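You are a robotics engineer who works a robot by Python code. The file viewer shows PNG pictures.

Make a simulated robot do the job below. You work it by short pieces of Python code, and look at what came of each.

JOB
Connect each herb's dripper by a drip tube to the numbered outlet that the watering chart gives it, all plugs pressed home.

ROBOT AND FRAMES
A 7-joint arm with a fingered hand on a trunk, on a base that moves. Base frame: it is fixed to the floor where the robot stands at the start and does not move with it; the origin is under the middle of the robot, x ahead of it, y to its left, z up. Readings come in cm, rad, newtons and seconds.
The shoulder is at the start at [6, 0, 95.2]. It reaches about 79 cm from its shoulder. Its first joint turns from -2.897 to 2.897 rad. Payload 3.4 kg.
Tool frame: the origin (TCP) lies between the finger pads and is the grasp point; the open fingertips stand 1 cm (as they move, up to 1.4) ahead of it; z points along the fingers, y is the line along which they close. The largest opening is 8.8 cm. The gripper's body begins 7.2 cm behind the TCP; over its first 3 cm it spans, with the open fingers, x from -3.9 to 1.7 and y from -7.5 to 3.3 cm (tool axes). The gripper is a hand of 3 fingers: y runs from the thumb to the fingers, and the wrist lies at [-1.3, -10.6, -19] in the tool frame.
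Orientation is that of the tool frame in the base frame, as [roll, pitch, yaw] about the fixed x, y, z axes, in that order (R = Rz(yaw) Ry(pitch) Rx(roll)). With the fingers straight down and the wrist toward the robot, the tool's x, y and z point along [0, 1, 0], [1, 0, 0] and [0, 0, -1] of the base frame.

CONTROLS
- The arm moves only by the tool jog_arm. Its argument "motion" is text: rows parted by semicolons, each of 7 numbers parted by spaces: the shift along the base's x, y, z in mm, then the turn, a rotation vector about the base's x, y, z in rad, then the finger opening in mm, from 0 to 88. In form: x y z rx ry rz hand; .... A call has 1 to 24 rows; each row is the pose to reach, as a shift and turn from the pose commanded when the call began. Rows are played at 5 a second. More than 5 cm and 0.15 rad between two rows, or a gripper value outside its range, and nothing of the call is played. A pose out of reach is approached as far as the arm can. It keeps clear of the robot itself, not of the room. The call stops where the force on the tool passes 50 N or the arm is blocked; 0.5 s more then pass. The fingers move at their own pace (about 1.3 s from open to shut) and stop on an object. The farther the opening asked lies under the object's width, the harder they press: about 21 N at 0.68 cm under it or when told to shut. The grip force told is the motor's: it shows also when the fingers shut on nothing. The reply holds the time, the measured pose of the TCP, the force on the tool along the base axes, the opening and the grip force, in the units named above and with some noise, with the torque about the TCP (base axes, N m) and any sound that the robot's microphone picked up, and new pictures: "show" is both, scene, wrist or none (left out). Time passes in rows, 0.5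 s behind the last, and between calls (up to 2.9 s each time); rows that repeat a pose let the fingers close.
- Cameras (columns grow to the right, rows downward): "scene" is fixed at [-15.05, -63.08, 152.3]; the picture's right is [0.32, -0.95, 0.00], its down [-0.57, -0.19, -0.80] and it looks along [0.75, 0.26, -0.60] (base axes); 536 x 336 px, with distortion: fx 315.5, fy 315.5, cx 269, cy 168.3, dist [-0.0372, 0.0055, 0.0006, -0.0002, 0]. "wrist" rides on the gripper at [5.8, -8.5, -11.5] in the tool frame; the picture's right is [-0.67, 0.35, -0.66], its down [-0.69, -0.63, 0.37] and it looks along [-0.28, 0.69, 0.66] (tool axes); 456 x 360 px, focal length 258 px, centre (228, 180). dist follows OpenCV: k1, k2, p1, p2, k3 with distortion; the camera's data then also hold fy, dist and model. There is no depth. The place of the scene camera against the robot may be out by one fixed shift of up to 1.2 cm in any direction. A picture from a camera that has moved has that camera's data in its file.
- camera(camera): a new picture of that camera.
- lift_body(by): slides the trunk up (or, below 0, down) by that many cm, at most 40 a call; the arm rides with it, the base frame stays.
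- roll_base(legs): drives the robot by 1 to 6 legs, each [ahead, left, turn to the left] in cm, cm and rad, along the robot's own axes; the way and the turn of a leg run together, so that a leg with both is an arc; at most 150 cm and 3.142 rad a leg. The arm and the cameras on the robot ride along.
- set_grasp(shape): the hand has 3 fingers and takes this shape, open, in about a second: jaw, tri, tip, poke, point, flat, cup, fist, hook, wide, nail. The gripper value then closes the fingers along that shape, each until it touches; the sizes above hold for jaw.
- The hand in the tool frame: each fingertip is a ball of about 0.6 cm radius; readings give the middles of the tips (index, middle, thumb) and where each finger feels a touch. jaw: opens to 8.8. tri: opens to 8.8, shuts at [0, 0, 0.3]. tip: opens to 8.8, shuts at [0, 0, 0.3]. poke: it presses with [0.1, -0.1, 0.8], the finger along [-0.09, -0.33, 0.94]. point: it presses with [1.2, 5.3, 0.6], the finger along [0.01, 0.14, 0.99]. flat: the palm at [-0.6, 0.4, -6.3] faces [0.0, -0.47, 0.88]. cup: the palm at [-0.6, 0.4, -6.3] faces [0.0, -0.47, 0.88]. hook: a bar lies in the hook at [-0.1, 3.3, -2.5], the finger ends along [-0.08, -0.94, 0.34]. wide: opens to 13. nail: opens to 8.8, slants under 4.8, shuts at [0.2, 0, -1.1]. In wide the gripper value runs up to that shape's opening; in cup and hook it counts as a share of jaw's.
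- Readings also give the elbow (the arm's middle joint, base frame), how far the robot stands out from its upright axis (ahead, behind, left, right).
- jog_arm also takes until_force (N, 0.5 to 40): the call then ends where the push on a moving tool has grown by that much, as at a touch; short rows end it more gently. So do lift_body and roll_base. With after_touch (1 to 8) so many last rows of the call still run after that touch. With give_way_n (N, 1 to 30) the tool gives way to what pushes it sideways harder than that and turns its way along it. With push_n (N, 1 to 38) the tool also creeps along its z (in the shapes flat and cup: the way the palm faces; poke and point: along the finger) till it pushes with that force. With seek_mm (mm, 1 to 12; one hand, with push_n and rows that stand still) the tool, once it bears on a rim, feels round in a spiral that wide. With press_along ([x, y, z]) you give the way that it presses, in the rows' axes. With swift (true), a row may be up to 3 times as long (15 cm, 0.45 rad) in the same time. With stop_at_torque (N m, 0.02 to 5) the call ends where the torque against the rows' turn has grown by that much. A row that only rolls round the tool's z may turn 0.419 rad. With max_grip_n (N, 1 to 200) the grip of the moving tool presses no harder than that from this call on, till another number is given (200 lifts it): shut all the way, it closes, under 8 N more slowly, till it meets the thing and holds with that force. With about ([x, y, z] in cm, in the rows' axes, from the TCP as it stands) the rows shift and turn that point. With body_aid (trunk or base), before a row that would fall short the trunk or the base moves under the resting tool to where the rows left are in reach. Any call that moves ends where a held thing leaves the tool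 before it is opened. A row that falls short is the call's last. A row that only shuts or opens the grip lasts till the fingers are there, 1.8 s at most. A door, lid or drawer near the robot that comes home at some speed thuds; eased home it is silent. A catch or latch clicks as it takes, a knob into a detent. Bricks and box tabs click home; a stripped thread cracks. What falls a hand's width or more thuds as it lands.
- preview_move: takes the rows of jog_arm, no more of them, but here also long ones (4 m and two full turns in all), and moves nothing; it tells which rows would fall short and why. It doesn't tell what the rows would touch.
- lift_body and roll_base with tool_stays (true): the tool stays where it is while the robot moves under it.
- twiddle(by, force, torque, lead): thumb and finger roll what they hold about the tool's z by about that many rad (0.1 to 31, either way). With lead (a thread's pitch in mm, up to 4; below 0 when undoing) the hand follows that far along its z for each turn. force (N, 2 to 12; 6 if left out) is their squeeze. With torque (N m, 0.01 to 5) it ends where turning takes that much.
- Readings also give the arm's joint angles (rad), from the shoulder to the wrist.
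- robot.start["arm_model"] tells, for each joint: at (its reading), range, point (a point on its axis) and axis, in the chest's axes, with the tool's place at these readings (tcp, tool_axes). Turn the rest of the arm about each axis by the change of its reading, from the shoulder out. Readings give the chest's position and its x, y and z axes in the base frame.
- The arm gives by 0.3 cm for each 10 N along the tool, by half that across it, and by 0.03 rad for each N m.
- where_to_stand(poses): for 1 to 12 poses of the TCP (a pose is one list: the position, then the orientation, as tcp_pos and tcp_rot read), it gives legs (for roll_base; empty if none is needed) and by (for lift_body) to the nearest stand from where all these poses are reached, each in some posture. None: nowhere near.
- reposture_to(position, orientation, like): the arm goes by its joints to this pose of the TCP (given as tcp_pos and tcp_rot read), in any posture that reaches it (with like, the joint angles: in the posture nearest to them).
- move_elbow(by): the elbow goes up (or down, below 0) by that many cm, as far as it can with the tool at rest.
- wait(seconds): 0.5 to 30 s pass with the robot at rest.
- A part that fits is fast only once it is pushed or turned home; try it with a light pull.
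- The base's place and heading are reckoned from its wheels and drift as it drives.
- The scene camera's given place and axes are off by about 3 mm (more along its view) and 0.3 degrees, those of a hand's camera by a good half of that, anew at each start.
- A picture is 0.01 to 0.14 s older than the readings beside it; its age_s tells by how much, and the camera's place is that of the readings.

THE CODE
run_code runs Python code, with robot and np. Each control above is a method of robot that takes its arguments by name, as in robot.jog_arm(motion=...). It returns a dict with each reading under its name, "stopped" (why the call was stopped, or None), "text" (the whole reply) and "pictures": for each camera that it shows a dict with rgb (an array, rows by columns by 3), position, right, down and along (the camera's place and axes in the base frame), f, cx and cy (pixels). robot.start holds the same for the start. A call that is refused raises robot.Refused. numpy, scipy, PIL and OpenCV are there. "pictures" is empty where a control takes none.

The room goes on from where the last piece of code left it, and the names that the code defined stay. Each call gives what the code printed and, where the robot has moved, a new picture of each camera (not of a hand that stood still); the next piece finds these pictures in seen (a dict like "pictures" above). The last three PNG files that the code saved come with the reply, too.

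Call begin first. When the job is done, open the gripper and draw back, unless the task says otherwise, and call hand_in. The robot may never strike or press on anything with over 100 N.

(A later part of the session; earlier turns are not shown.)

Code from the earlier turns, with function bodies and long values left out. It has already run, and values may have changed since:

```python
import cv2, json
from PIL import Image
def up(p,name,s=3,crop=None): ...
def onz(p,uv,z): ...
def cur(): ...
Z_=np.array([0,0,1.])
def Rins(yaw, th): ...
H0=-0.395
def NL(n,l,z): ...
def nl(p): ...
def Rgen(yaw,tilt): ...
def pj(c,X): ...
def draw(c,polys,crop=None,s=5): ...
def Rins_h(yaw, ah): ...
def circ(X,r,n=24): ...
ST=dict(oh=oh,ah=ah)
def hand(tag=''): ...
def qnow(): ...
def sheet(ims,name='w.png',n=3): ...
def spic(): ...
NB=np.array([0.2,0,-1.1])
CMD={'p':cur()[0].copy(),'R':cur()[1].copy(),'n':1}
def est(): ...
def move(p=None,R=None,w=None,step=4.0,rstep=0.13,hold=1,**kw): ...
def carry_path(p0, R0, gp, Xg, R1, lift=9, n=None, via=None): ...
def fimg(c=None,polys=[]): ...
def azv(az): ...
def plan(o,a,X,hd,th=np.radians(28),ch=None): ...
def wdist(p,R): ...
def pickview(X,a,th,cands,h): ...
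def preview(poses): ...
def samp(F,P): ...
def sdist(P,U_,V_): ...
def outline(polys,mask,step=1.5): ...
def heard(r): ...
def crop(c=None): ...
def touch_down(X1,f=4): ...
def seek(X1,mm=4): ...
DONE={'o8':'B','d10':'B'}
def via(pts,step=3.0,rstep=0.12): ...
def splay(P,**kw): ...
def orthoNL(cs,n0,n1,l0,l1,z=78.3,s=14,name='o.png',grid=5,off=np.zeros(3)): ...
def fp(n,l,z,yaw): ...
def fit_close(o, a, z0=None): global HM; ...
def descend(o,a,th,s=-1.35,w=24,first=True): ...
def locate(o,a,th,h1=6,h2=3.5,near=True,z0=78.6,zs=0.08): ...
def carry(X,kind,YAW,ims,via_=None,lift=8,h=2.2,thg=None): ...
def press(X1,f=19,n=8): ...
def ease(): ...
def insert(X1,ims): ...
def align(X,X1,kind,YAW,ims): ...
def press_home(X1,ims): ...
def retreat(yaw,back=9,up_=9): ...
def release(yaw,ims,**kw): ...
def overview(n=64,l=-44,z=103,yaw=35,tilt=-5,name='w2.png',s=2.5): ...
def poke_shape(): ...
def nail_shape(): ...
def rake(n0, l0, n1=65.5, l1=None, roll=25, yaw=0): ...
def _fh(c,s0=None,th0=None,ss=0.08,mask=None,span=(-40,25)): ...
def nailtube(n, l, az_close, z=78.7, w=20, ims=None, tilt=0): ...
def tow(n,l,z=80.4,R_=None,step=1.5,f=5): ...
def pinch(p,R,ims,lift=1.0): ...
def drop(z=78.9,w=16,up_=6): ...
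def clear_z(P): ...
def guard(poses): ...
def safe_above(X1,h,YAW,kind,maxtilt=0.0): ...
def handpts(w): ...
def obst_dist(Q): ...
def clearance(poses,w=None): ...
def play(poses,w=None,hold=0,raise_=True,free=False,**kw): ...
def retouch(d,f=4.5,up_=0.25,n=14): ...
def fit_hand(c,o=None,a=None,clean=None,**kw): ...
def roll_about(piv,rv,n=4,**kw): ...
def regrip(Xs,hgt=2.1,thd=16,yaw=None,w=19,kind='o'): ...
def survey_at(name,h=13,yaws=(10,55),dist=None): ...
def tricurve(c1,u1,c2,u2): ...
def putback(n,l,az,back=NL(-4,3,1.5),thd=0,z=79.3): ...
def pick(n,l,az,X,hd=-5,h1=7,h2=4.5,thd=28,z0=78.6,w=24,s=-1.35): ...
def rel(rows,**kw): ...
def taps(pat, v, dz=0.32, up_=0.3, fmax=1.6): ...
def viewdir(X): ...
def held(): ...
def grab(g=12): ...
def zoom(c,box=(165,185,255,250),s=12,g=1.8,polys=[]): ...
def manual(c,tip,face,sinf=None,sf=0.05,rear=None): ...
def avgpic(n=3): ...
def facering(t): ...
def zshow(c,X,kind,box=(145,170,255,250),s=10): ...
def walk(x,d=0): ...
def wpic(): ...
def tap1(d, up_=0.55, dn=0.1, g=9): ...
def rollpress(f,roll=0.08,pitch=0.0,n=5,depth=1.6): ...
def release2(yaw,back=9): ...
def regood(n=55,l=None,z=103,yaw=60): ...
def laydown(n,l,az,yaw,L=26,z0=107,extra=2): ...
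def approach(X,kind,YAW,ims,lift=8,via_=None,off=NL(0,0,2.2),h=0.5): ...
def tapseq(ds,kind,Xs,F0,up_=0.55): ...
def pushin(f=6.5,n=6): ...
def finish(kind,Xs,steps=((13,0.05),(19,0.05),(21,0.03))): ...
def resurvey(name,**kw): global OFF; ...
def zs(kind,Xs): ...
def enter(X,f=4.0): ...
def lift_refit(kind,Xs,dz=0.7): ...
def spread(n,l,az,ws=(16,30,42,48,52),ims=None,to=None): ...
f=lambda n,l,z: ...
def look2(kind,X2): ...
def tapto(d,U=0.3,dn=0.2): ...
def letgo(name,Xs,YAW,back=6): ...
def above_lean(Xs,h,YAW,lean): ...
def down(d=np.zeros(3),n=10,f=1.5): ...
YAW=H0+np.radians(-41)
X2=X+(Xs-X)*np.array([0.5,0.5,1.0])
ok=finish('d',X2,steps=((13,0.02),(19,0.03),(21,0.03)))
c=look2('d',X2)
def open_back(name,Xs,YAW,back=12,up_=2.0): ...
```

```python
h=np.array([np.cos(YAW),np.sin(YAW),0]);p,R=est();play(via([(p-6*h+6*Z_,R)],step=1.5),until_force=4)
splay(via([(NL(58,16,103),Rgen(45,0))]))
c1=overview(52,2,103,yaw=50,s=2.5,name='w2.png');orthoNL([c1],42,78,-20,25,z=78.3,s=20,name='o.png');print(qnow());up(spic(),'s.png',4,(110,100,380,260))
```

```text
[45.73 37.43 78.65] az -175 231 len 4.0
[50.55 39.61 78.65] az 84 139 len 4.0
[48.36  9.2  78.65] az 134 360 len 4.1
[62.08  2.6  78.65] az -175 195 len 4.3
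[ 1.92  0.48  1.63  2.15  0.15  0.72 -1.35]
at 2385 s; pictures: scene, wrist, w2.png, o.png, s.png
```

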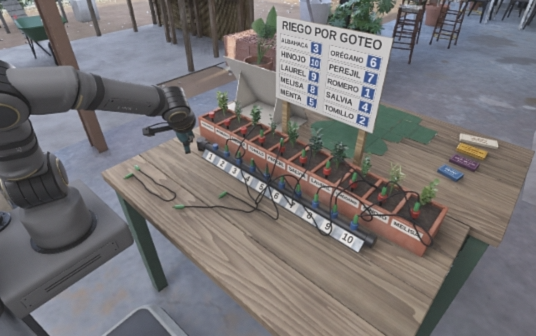

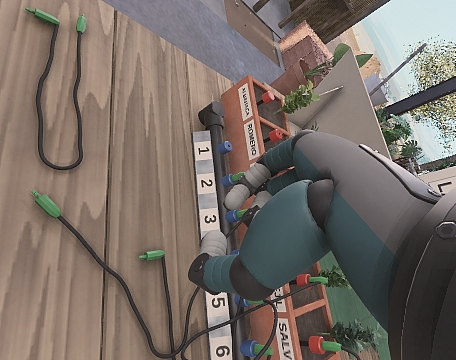

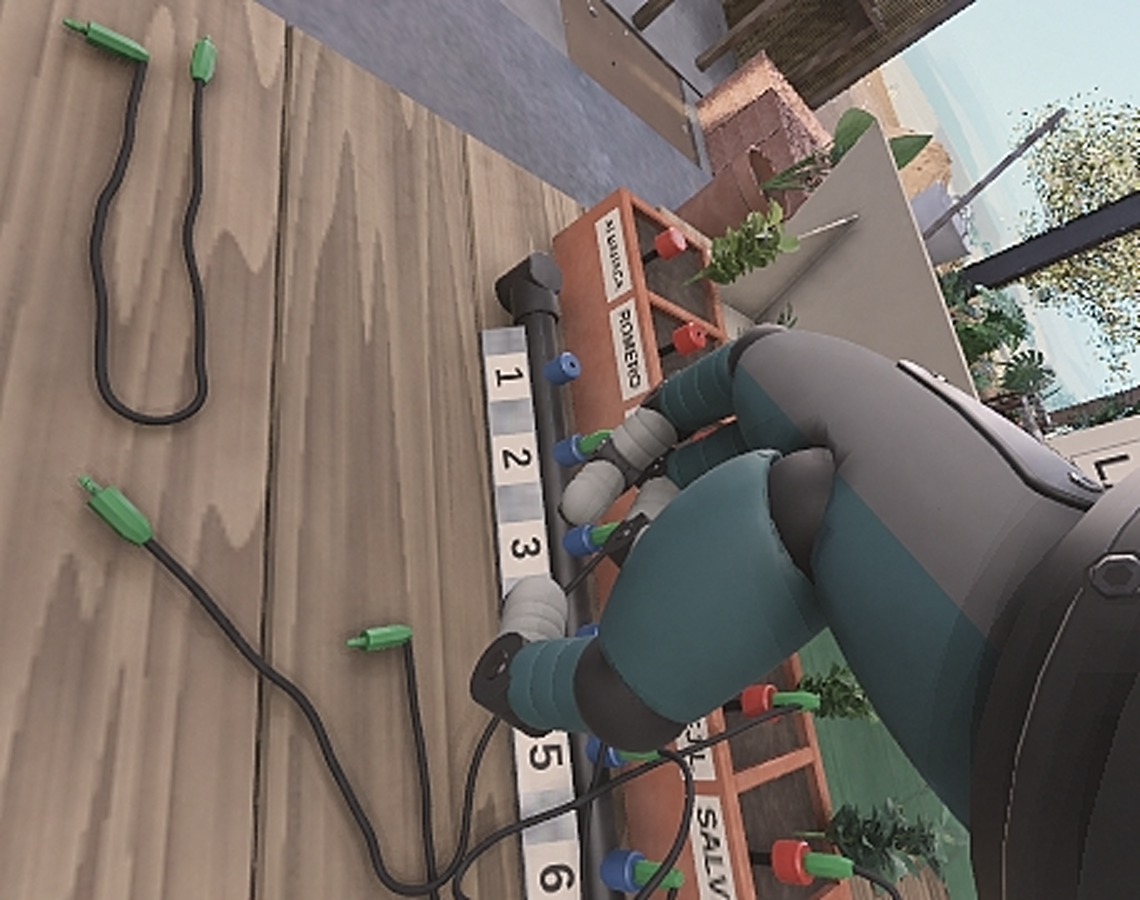

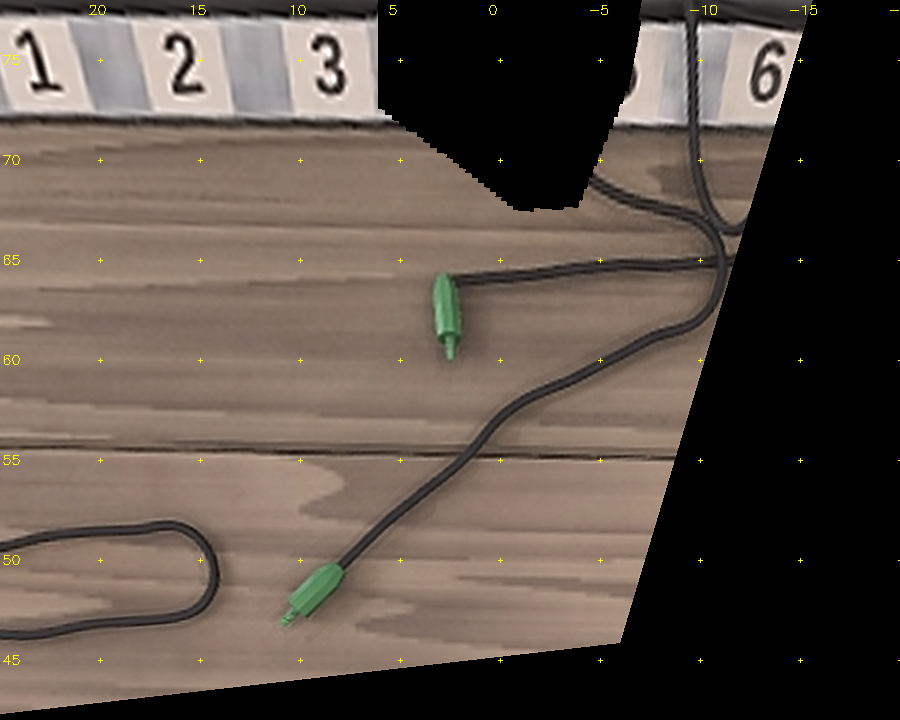

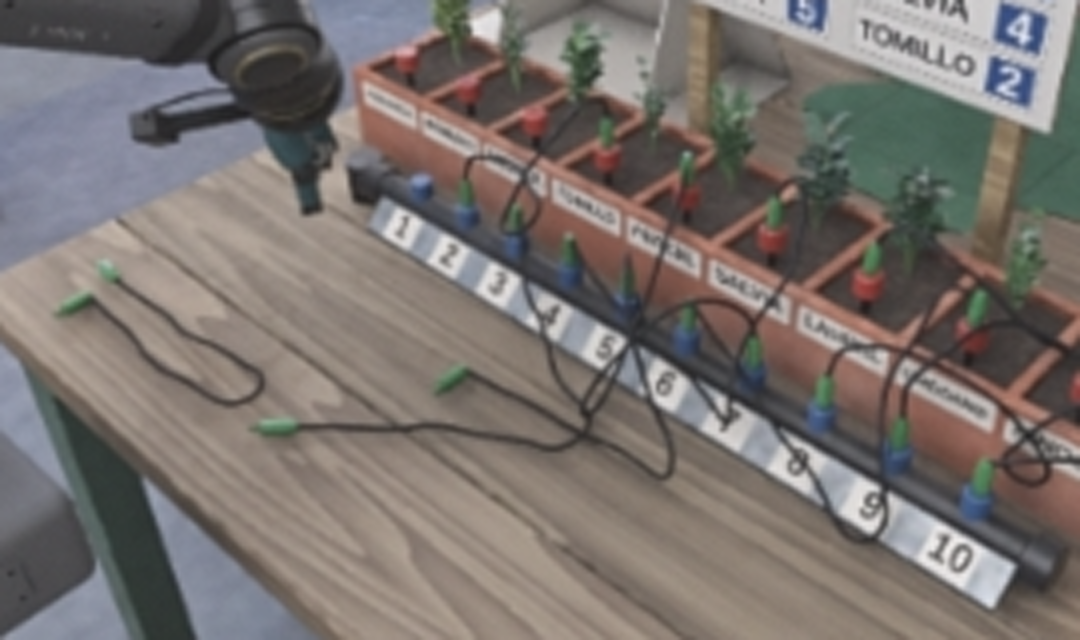

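```python
regood(52,10,104,55);s=spic()
for z in (86,90,94,98): print(z,nl(onz(s,(238.5,157.5),z)))
c=overview(56,-8,108,yaw=55,s=2.5,name='w2.png')
```

```text
q [-0.1  -0.01 -0.35  2.15 -2.36 -0.91  1.47] 0.41941441564641746
[ 0.72 -0.01  0.46  2.15 -2.34 -0.92  1.46]
86 [74.66  6.8  86.  ]
90 [70.82  2.59 90.  ]
94 [66.98 -1.62 94.  ]
98 [63.14 -5.83 98.  ]
[50.49 38.71 78.65] az 69 45 len 2.2
[48.31  9.27 78.65] az 133 283 len 4.1
[62.09  2.65 78.65] az -175 168 len 4.2
at 2391 s; pictures: scene, wrist, w2.png
```

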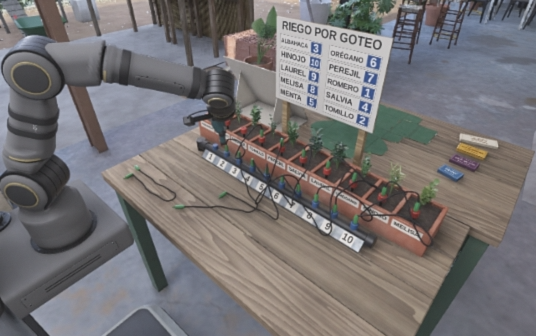

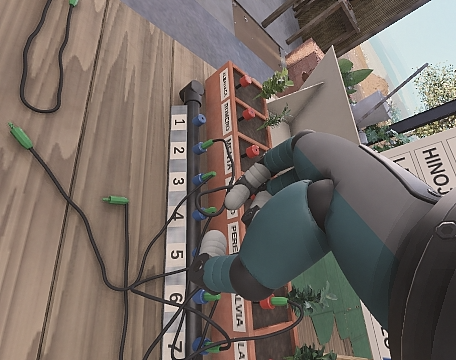

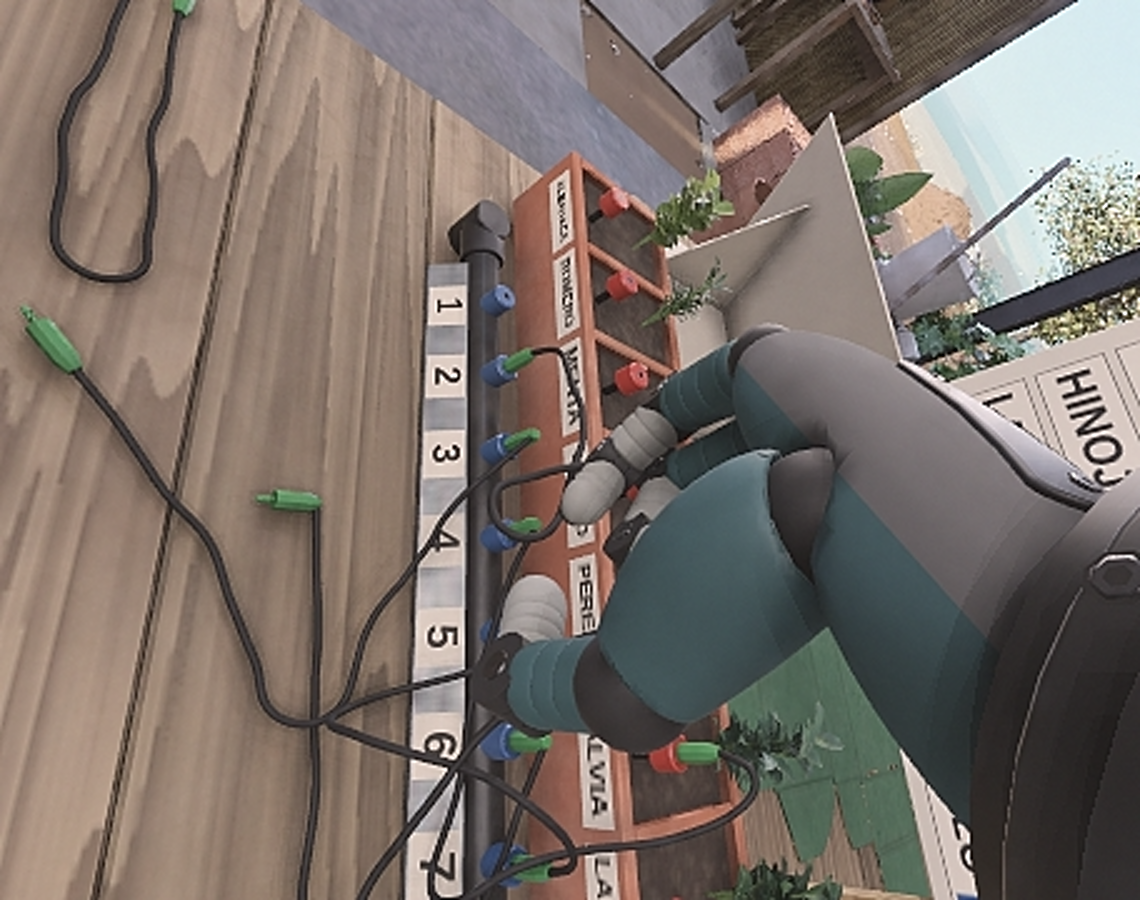

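```python
ims=[];splay(via([(NL(52,2,100),Rgen(45,0))]));p,R=nailtube(52.75,4.6,43,z=78.65,w=16,ims=ims);print(qnow());sheet(ims)
```

```text
[ 0.84  0.79  0.48  2.06 -2.02 -0.31  0.81]
at 2396 s; pictures: scene, wrist, w.png
```

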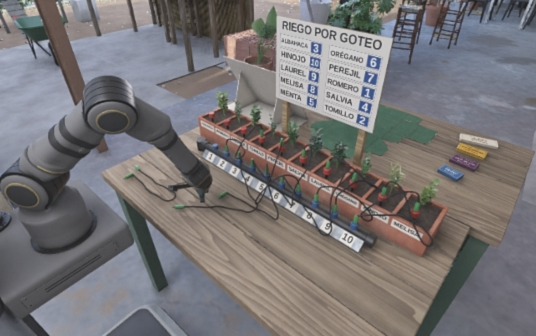

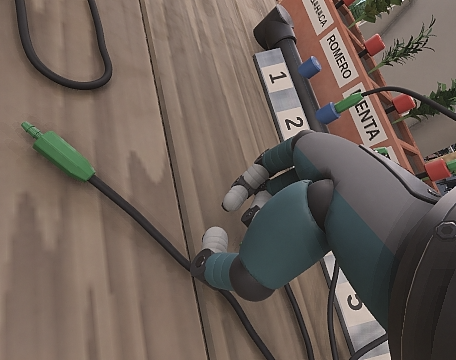

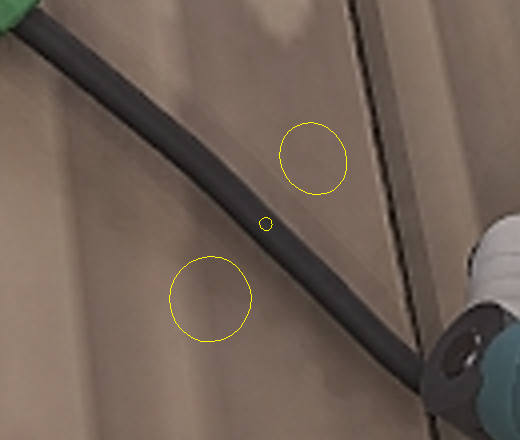

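```python
ims=[];p=p+0.15*R[:,1];move(p+[0,0,1.5],R);pinch(p,R,ims)
tow(52.5,5,88,step=0.8);tow(54,18,92,step=1.0);s1=spic();tow(59,33,88,R_=Rgen(20,0),step=1.0);s2=spic();print(qnow())
sheet([cv2.resize(s['rgb'][100:240,110:300],None,fx=4,fy=4,interpolation=cv2.INTER_CUBIC) for s in (s1,s2)],n=2)
```

```text
shut z 77.55 w 0.0 g 4.9 tips [[0.27, 0.5, -1.01], [-0.65, -0.18, -4.8], [0.24, -0.85, -1.11]] touch [[0.57, 0.06, -0.41], None, None] mF [0.27, 0.77, 1.79]
lift z 78.62 w 0.0 g 5.1 tips [[0.27, 0.5, -1.01], [-0.65, -0.18, -4.8], [0.24, -0.85, -1.11]] touch None mF None
tow F [-0.5, 0.3, -0.3] None
tow F [-0.6, 0.8, -0.3] None
tow F [-0.3, 0.5, 0.0] None
[ 0.28  0.96  0.97  1.92 -1.93  0.66  1.56]
at 2415 s; pictures: scene, wrist, w.png
```

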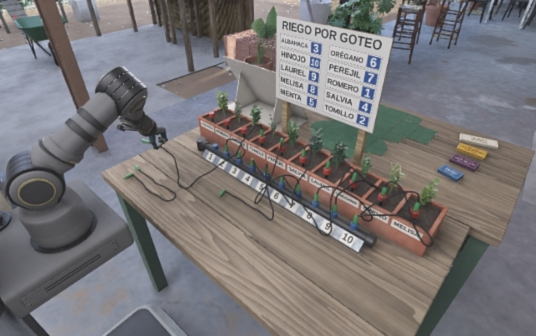

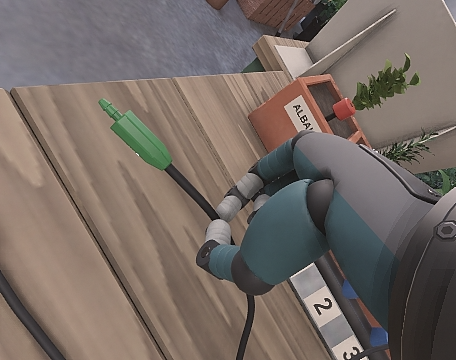

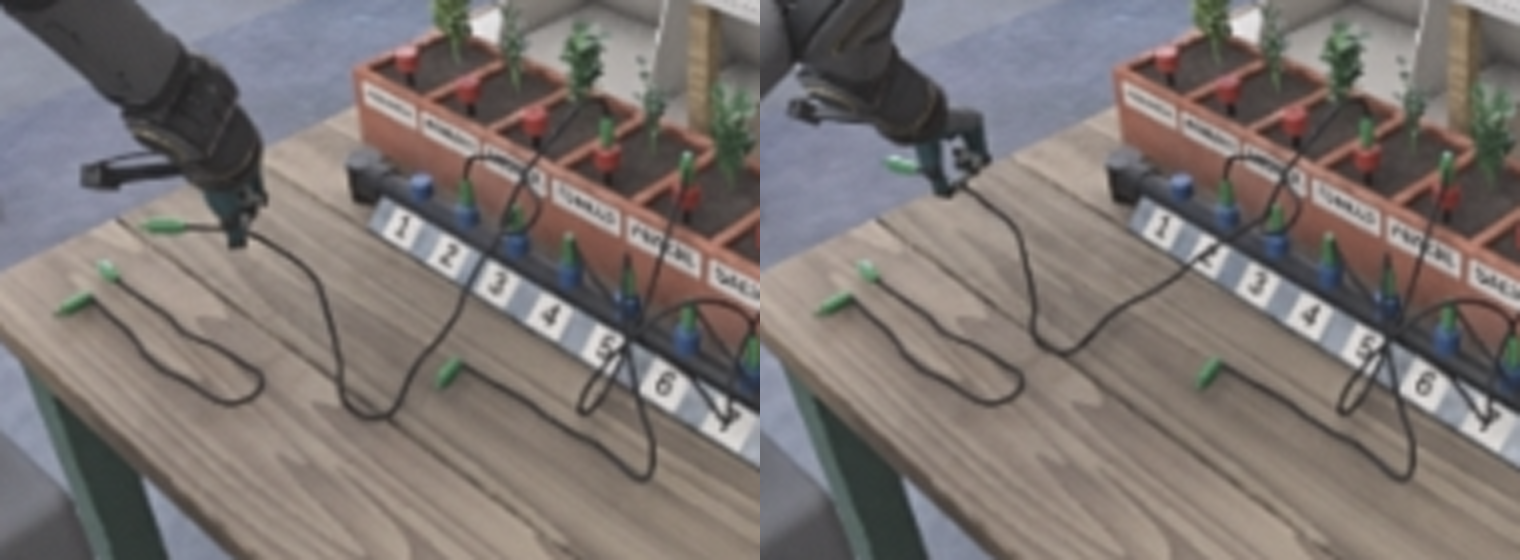

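```python
tow(60,32,80,R_=Rgen(5,0),step=0.8);drop(z=78.8);splay(via([(NL(56,24,102),Rgen(45,0))]));print(qnow())
if qnow()[5]>0: regood(56,24,102,50)
c1=overview(56,22,102,yaw=50,s=2.5,name='w2.png');c2=overview(54,-6,104,yaw=50,s=2.5,name='w.png');orthoNL([c1,c2],40,80,-28,48,z=78.3,s=16,name='o.png');print(qnow())
```

```text
tow F [-0.8, 0.0, 0.1] None
[ 1.06  0.9   1.64  2.08 -1.11  0.68  0.28]
q [-0.64  0.15 -0.47  2.05 -2.27 -0.6   1.82] 0.5127172908539621
[-0.63  0.15 -0.45  2.05 -2.28 -0.6   1.83]
[50.67 39.77 78.65] az 84 299 len 4.1
[47.31 37.76 78.65] az 100 75 len 1.2
[60.97 38.37 78.65] az 86 186 len 4.1
[60.88 38.21 78.65] az -97 85 len 4.0
[62.46  3.33 78.65] az -158 170 len 4.2
[-0.09  0.29 -0.83  1.88 -2.19 -1.19  1.1 ]
at 2432 s; pictures: scene, wrist, w2.png, w.png, o.png
```

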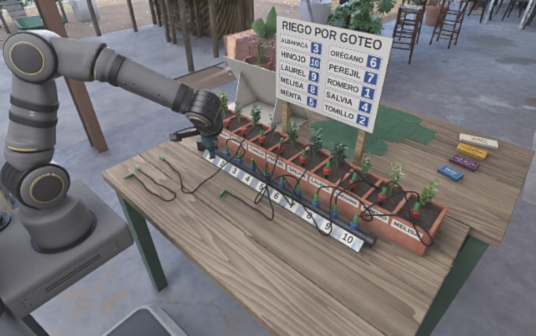

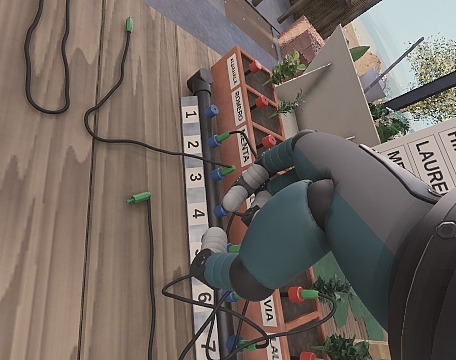

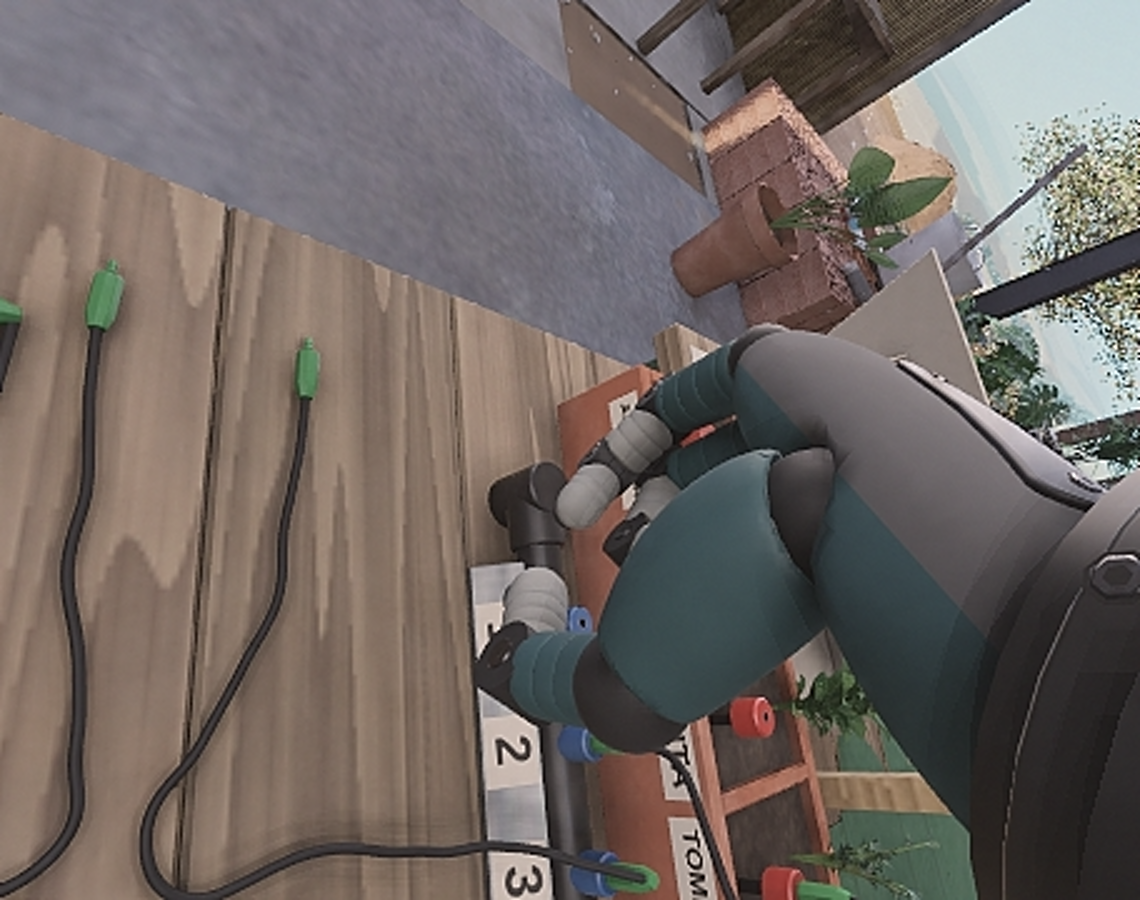

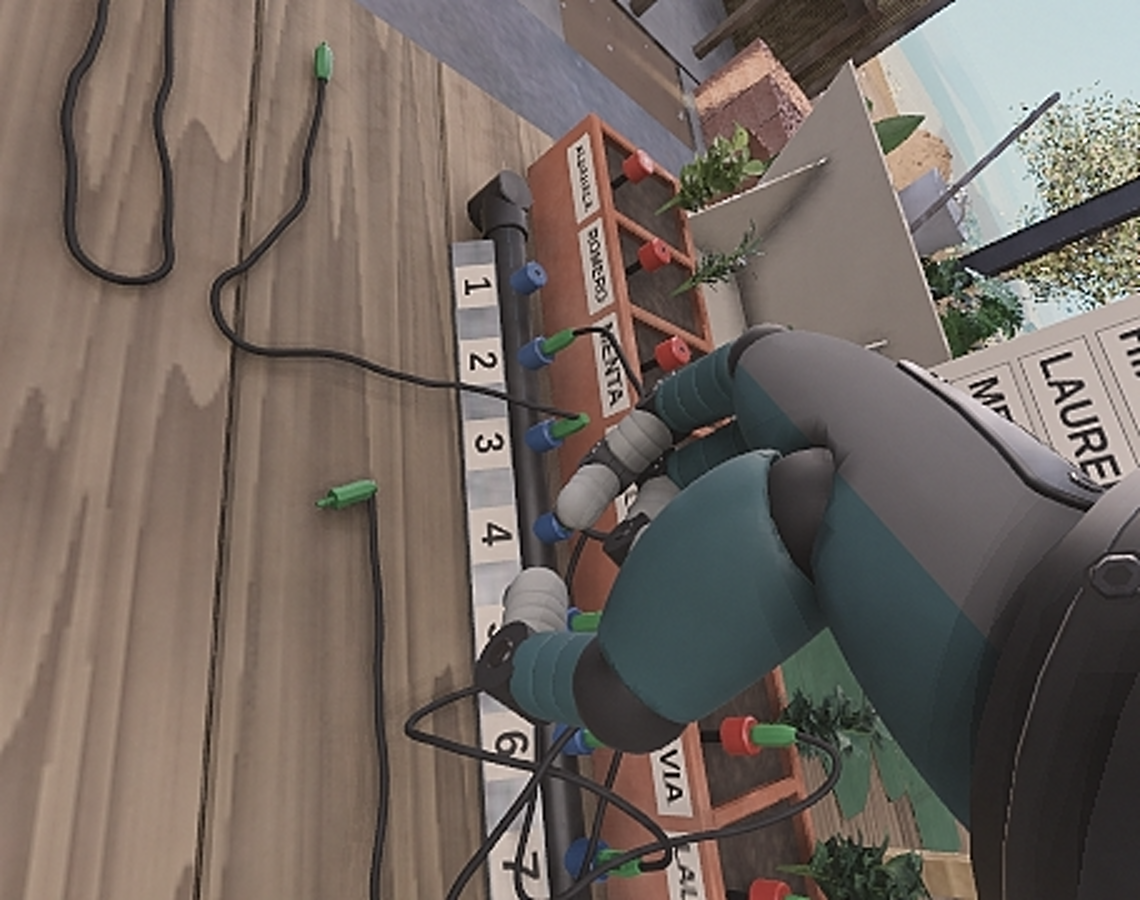

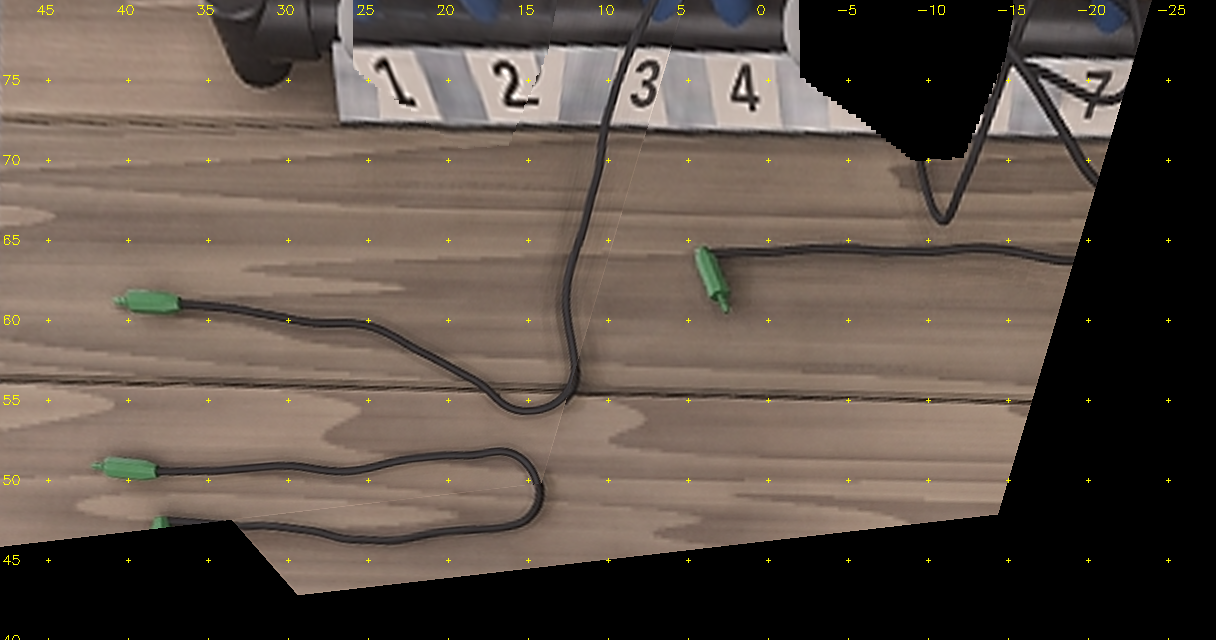

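```python
R=Rgen(3,0);b=NL(64.3,-1.5,78.65);p=b-R@NB
splay(via([(NL(54,0,98),Rgen(25,0)),(NL(55,-2,86),R)]),w=16)
r=play(via([(p+NL(-2,-2,4),R)],step=1.0),until_force=3,hold=1);c=wpic();uu=pj(c,b)[0].astype(int);y=R[:,1];w=16
im=draw(c,[pj(c,circ(b+y*(w/20+0.6),0.6)),pj(c,circ(b-y*(w/20+0.6),0.6)),pj(c,circ(b,0.1))],None,2);Image.fromarray(im).save('w.png');print(qnow());up(spic(),'s.png',4,(110,100,380,260))
```

```text
[-0.09  0.87 -0.52  1.89 -1.12 -0.55  1.05]
at 2438 s; pictures: scene, wrist, w.png, s.png
```

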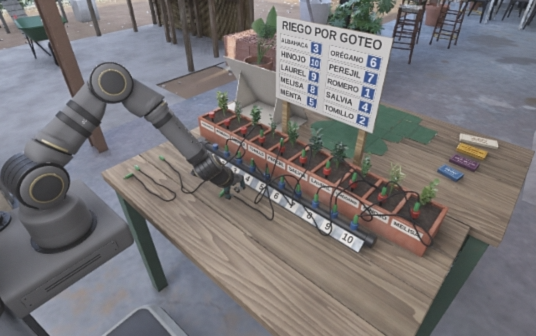

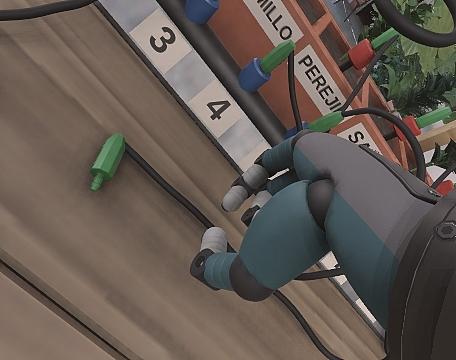

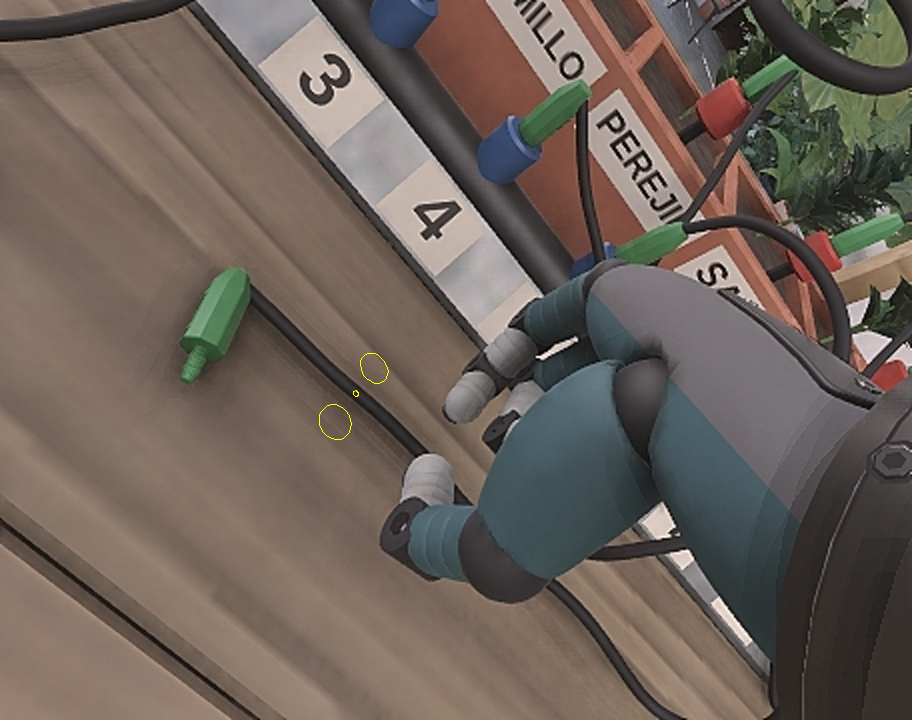

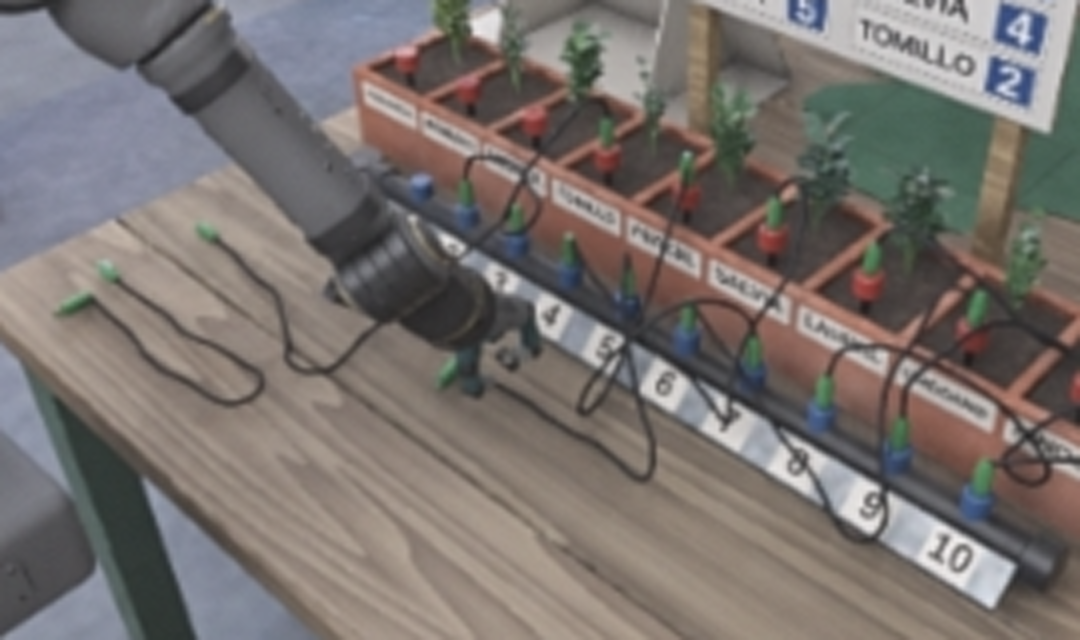

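```python
ims=[];p=p+0.15*R[:,1];move(p+[0,0,1.3],R,step=1.0);pinch(p,R,ims)
tow(60,-1,81,step=0.8);tow(57.5,4.5,84.5,R_=Rgen(12,0),step=0.8);move(hold=3);ims.append(wpic()['rgb'])
tow(57.8,3.5,82.3,step=0.5);tow(58.5,0,79.8,step=0.4);ims.append(wpic()['rgb']);tow(59,-2.5,79.3,step=0.4);ims.append(wpic()['rgb']);sheet(ims[2:])
```

```text
shut z 77.71 w 0.0 g 4.7 tips [[0.4, 0.5, -1.0], [-0.69, -0.22, -4.73], [0.23, -0.8, -1.06]] touch [[0.56, 0.3, -0.4], None, None] mF [0.65, -0.54, 1.82]
lift z 78.58 w 0.0 g 4.5 tips [[0.4, 0.5, -1.0], [-0.72, -0.34, -4.8], [0.23, -0.8, -1.06]] touch None mF None
tow F [0.3, 1.3, 0.0] None
tow F [-0.6, 0.3, -0.3] None
tow F [0.3, 0.2, 0.2] None
tow F [-0.4, 0.0, -0.1] None
tow F [-0.1, 0.6, -0.8] None
at 2458 s; pictures: scene, wrist, w.png
```

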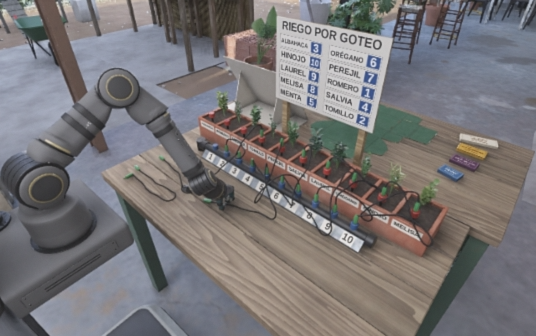

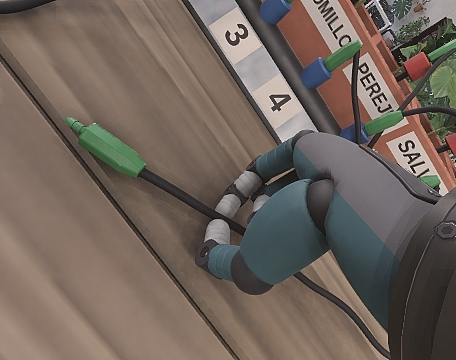

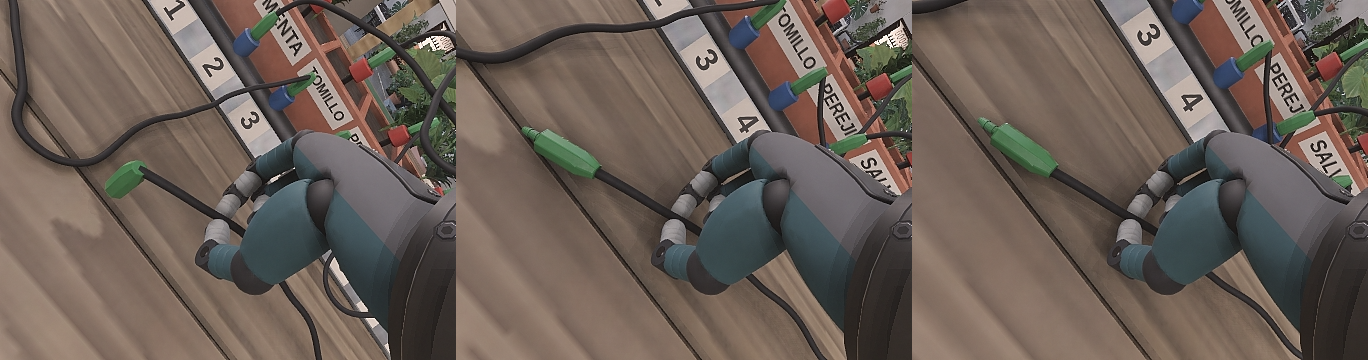

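```python
drop(z=78.7,up_=4);splay(via([(NL(53,2,92),Rgen(20,0)),(NL(55,8,104),Rgen(30,0)),(NL(66,14,105),Rgen(15,-10))]))
S,ims0=resurvey('d3',h=12,yaws=(0,30));X=S['d3'][0];print(nl(X));SV=dict(S)
splay(via([(NL(66,14,105),Rgen(30,-10))]));c=overview(55,-2,103,yaw=40,s=2.5,name='w2.png');sheet(ims0,n=2);print(qnow())
for hd in (-40,-30,-22):
    R1=Rins(H0+np.radians(hd),np.radians(30));print(hd,wdist(X+1.2*Z_-R1@NB,R1),wdist(X+1.2*Z_-Rins(H0+np.radians(hd),np.radians(48))@NB,Rins(H0+np.radians(hd),np.radians(48))))
```

```text
o2 1 [76.4  15.05 84.1 ] d [ 0.05 -0.35 -0.  ] e 0.115 r 1.06
d2 2 [86.08 24.81 90.35] d [-0.07 -0.59  0.  ] e 0.012 r 1.21
o3 2 [76.12  8.2  84.1 ] d [-0.11 -0.19 -0.  ] e 0.343 r 1.06
d3 2 [85.91 15.   90.35] d [-0.07 -0.53  0.  ] e 0.012 r 1.21
OFF [-0.07 -0.56  0.  ]
[85.91 15.   90.35]
[60.91 38.26 78.65] az -96 130 len 3.6
[56.6   4.19 78.65] az 106 293 len 4.2
[-0.46  0.21 -1.06  2.03 -2.15 -0.97  1.28]
-40 52.44082821472452 54.51445225415013
-30 52.07343870215729 54.723323160914696
-22 52.30853500710462 55.305163596463366
at 2473 s; pictures: scene, wrist, w2.png, w.png
```

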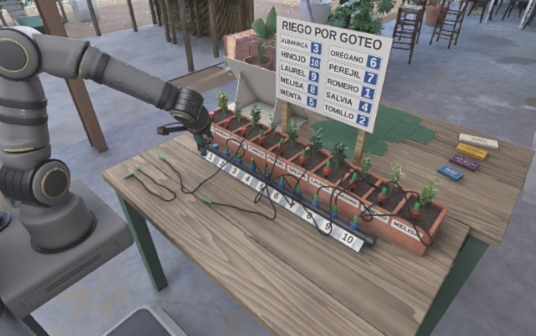

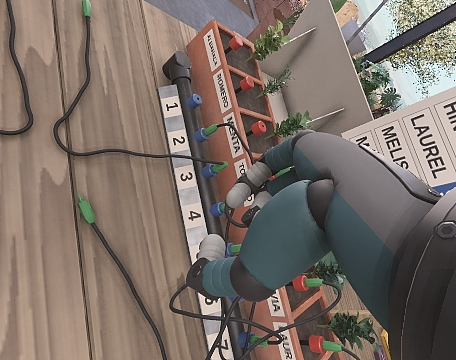

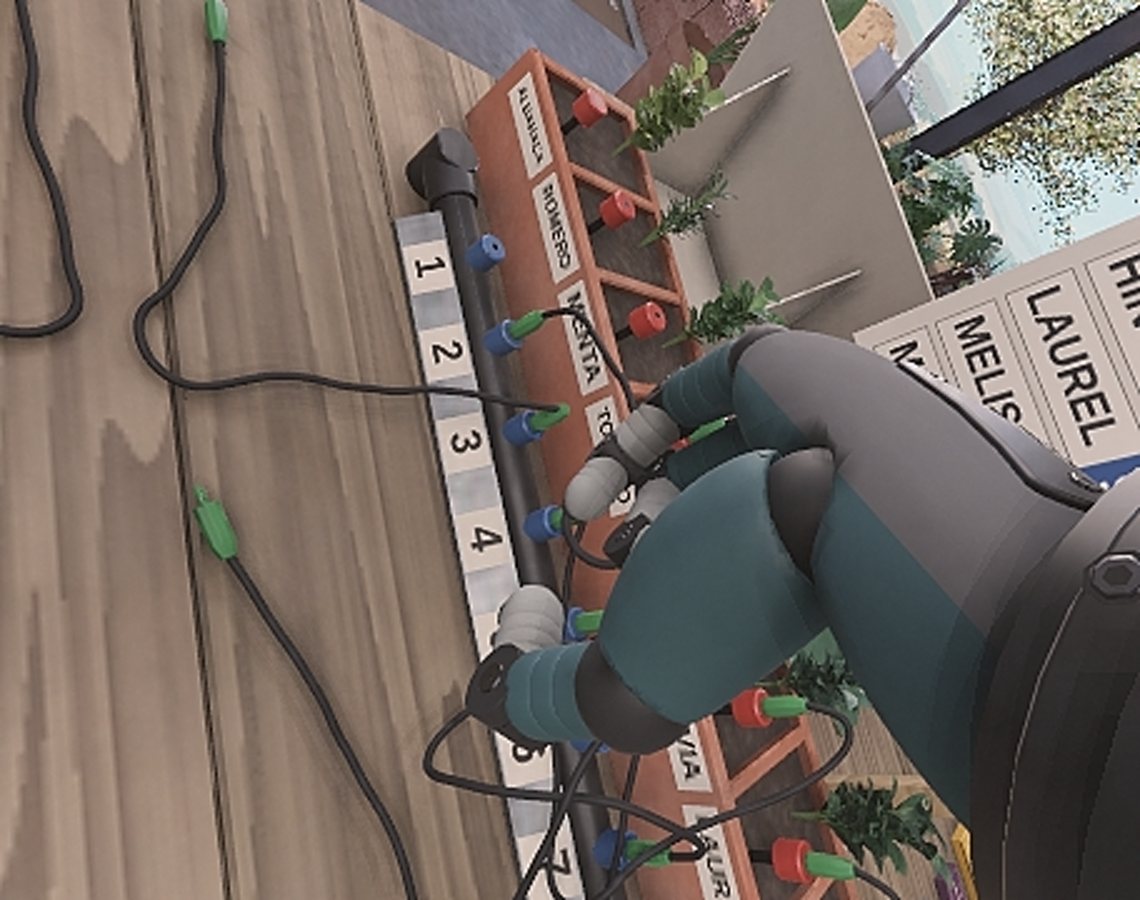

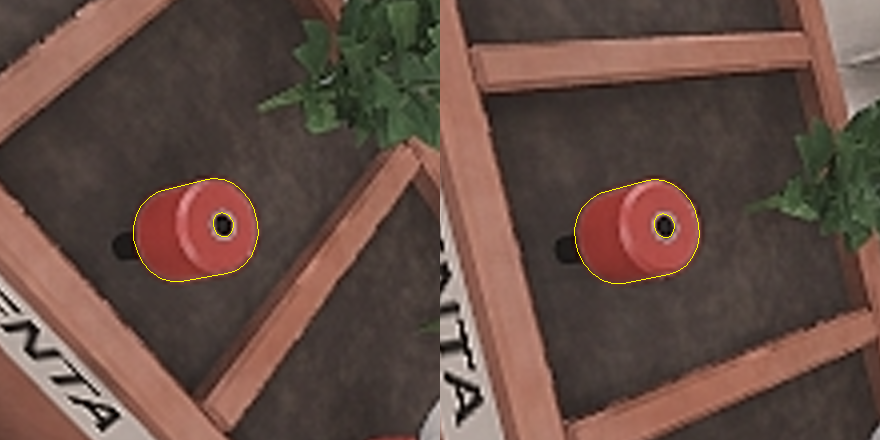

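```python
YAW=H0+np.radians(-36)
splay(via([(NL(53,4,100),Rgen(25,0))]))
ims=pick(56.6,4.19,106,X,hd=-36,w=22,s=-1.55,thd=30);sheet(ims)
```

```text
plan 0.4634217471870508 [ 0.54  0.86  0.06  1.91  1.39  0.76 -1.84] (np.float64(0.63), np.float64(0.33), array([ 0.17,  1.23,  0.54,  1.14,  0.31, -0.46, -2.07]))
now [-0.67 -0.01 -1.01  2.29 -2.24 -0.56  1.66]
plug [56.32  5.34 78.54] az 107 pitch 0.06 e 0.030
close fit d [ 0.01 -0.06  0.  ] e 0.011
down: tips z 78.65 touch None F [-0.1, -0.8, 0.3] True
every row is in reach
at 2483 s; pictures: scene, wrist, w.png
```

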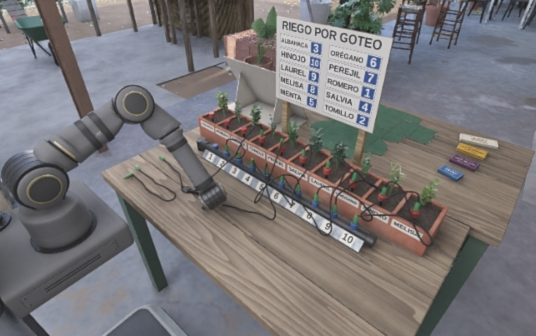

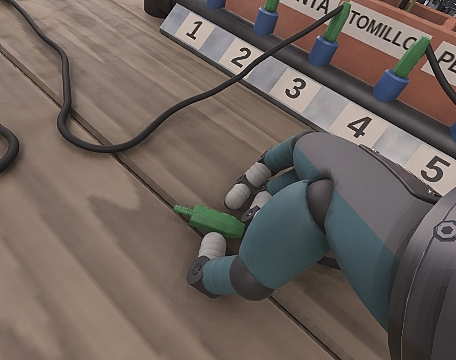

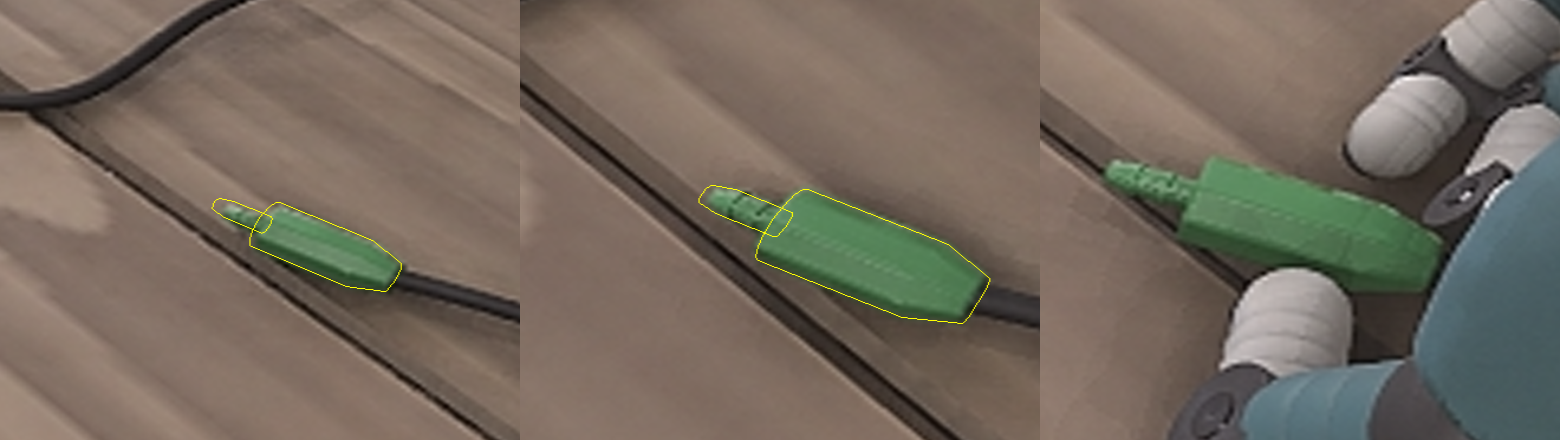

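```python
move(est()[0]+[0,0,3.0],step=0.8);th=np.radians(28);o,a=ST['oa']
o,a,ims=locate(o+0.4*a,a,th,h1=6,h2=4.5);ST['oa']=(o,a)
descend(o,a,th,s=-1.5,w=20);ims=[cv2.resize(i,(520,440)) for i in ims+[fimg()]];sheet(ims)
```

```text
plug [55.78  5.22 78.56] az 114 pitch -0.03 e 0.020
close fit d [-0.04  0.01  0.  ] e 0.013
down: tips z 78.73 touch [[-0.13, 1.19, -0.47], None, [-0.22, -1.37, -0.54]] F [1.2, -0.5, 0.8] True
at 2491 s; pictures: scene, wrist, w.png
```

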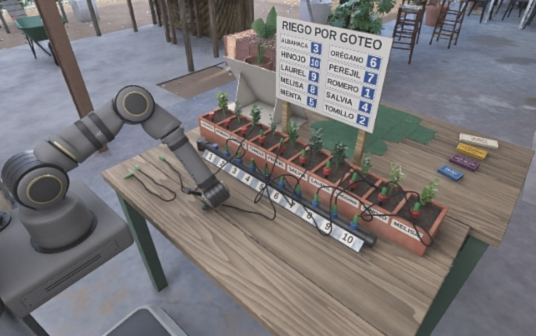

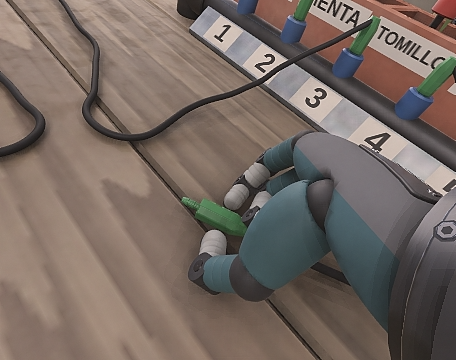

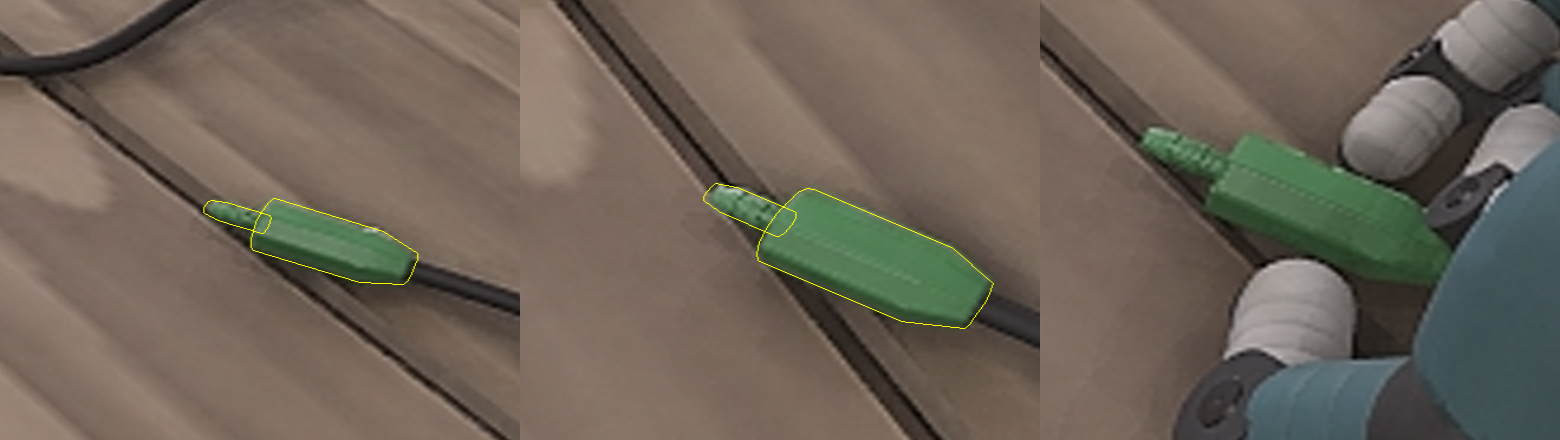

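```python
ims=[grab(9)];sheet(ims);hand()
R1=Rins_h(YAW,ST['ah']);gp=ST['oh']+1.2*ST['ah'];P=carry_path(*est(),gp,X+NL(-0.5,0,2.5),R1,lift=14,via=NL(-4,9,0));print(preview(P));print([nl(p+R@gp).round(0) for p,R in P[::2]])
```

```text
shut w 0.71 g 4.8 [[0.16, 0.58, -0.87], None, [0.2, -0.84, -1.06]]
lift th 33.3 ay -0.00 e 0.128 off 0.07 s -1.52 w 0.65 g 4.5 tip px [178.51 203.35]
 z 78.73 w 0.65 g 4.5 tips [[0.38, 0.78, -1.06], [-0.76, -0.16, -4.81], [0.15, -1.2, -1.16]] touch [[0.27, 0.42, -1.0], None, [0.25, -0.78, -1.07]] mF None
every row is in reach
[array([55.,  8., 82.]), array([56., 10., 86.]), array([58., 12., 89.]), array([61., 14., 92.]), array([65., 15., 93.]), array([69., 16., 94.]), array([73., 16., 95.]), array([77., 16., 94.]), array([81., 16., 94.]), array([84., 15., 93.])]
at 2495 s; pictures: scene, wrist, w.png
```

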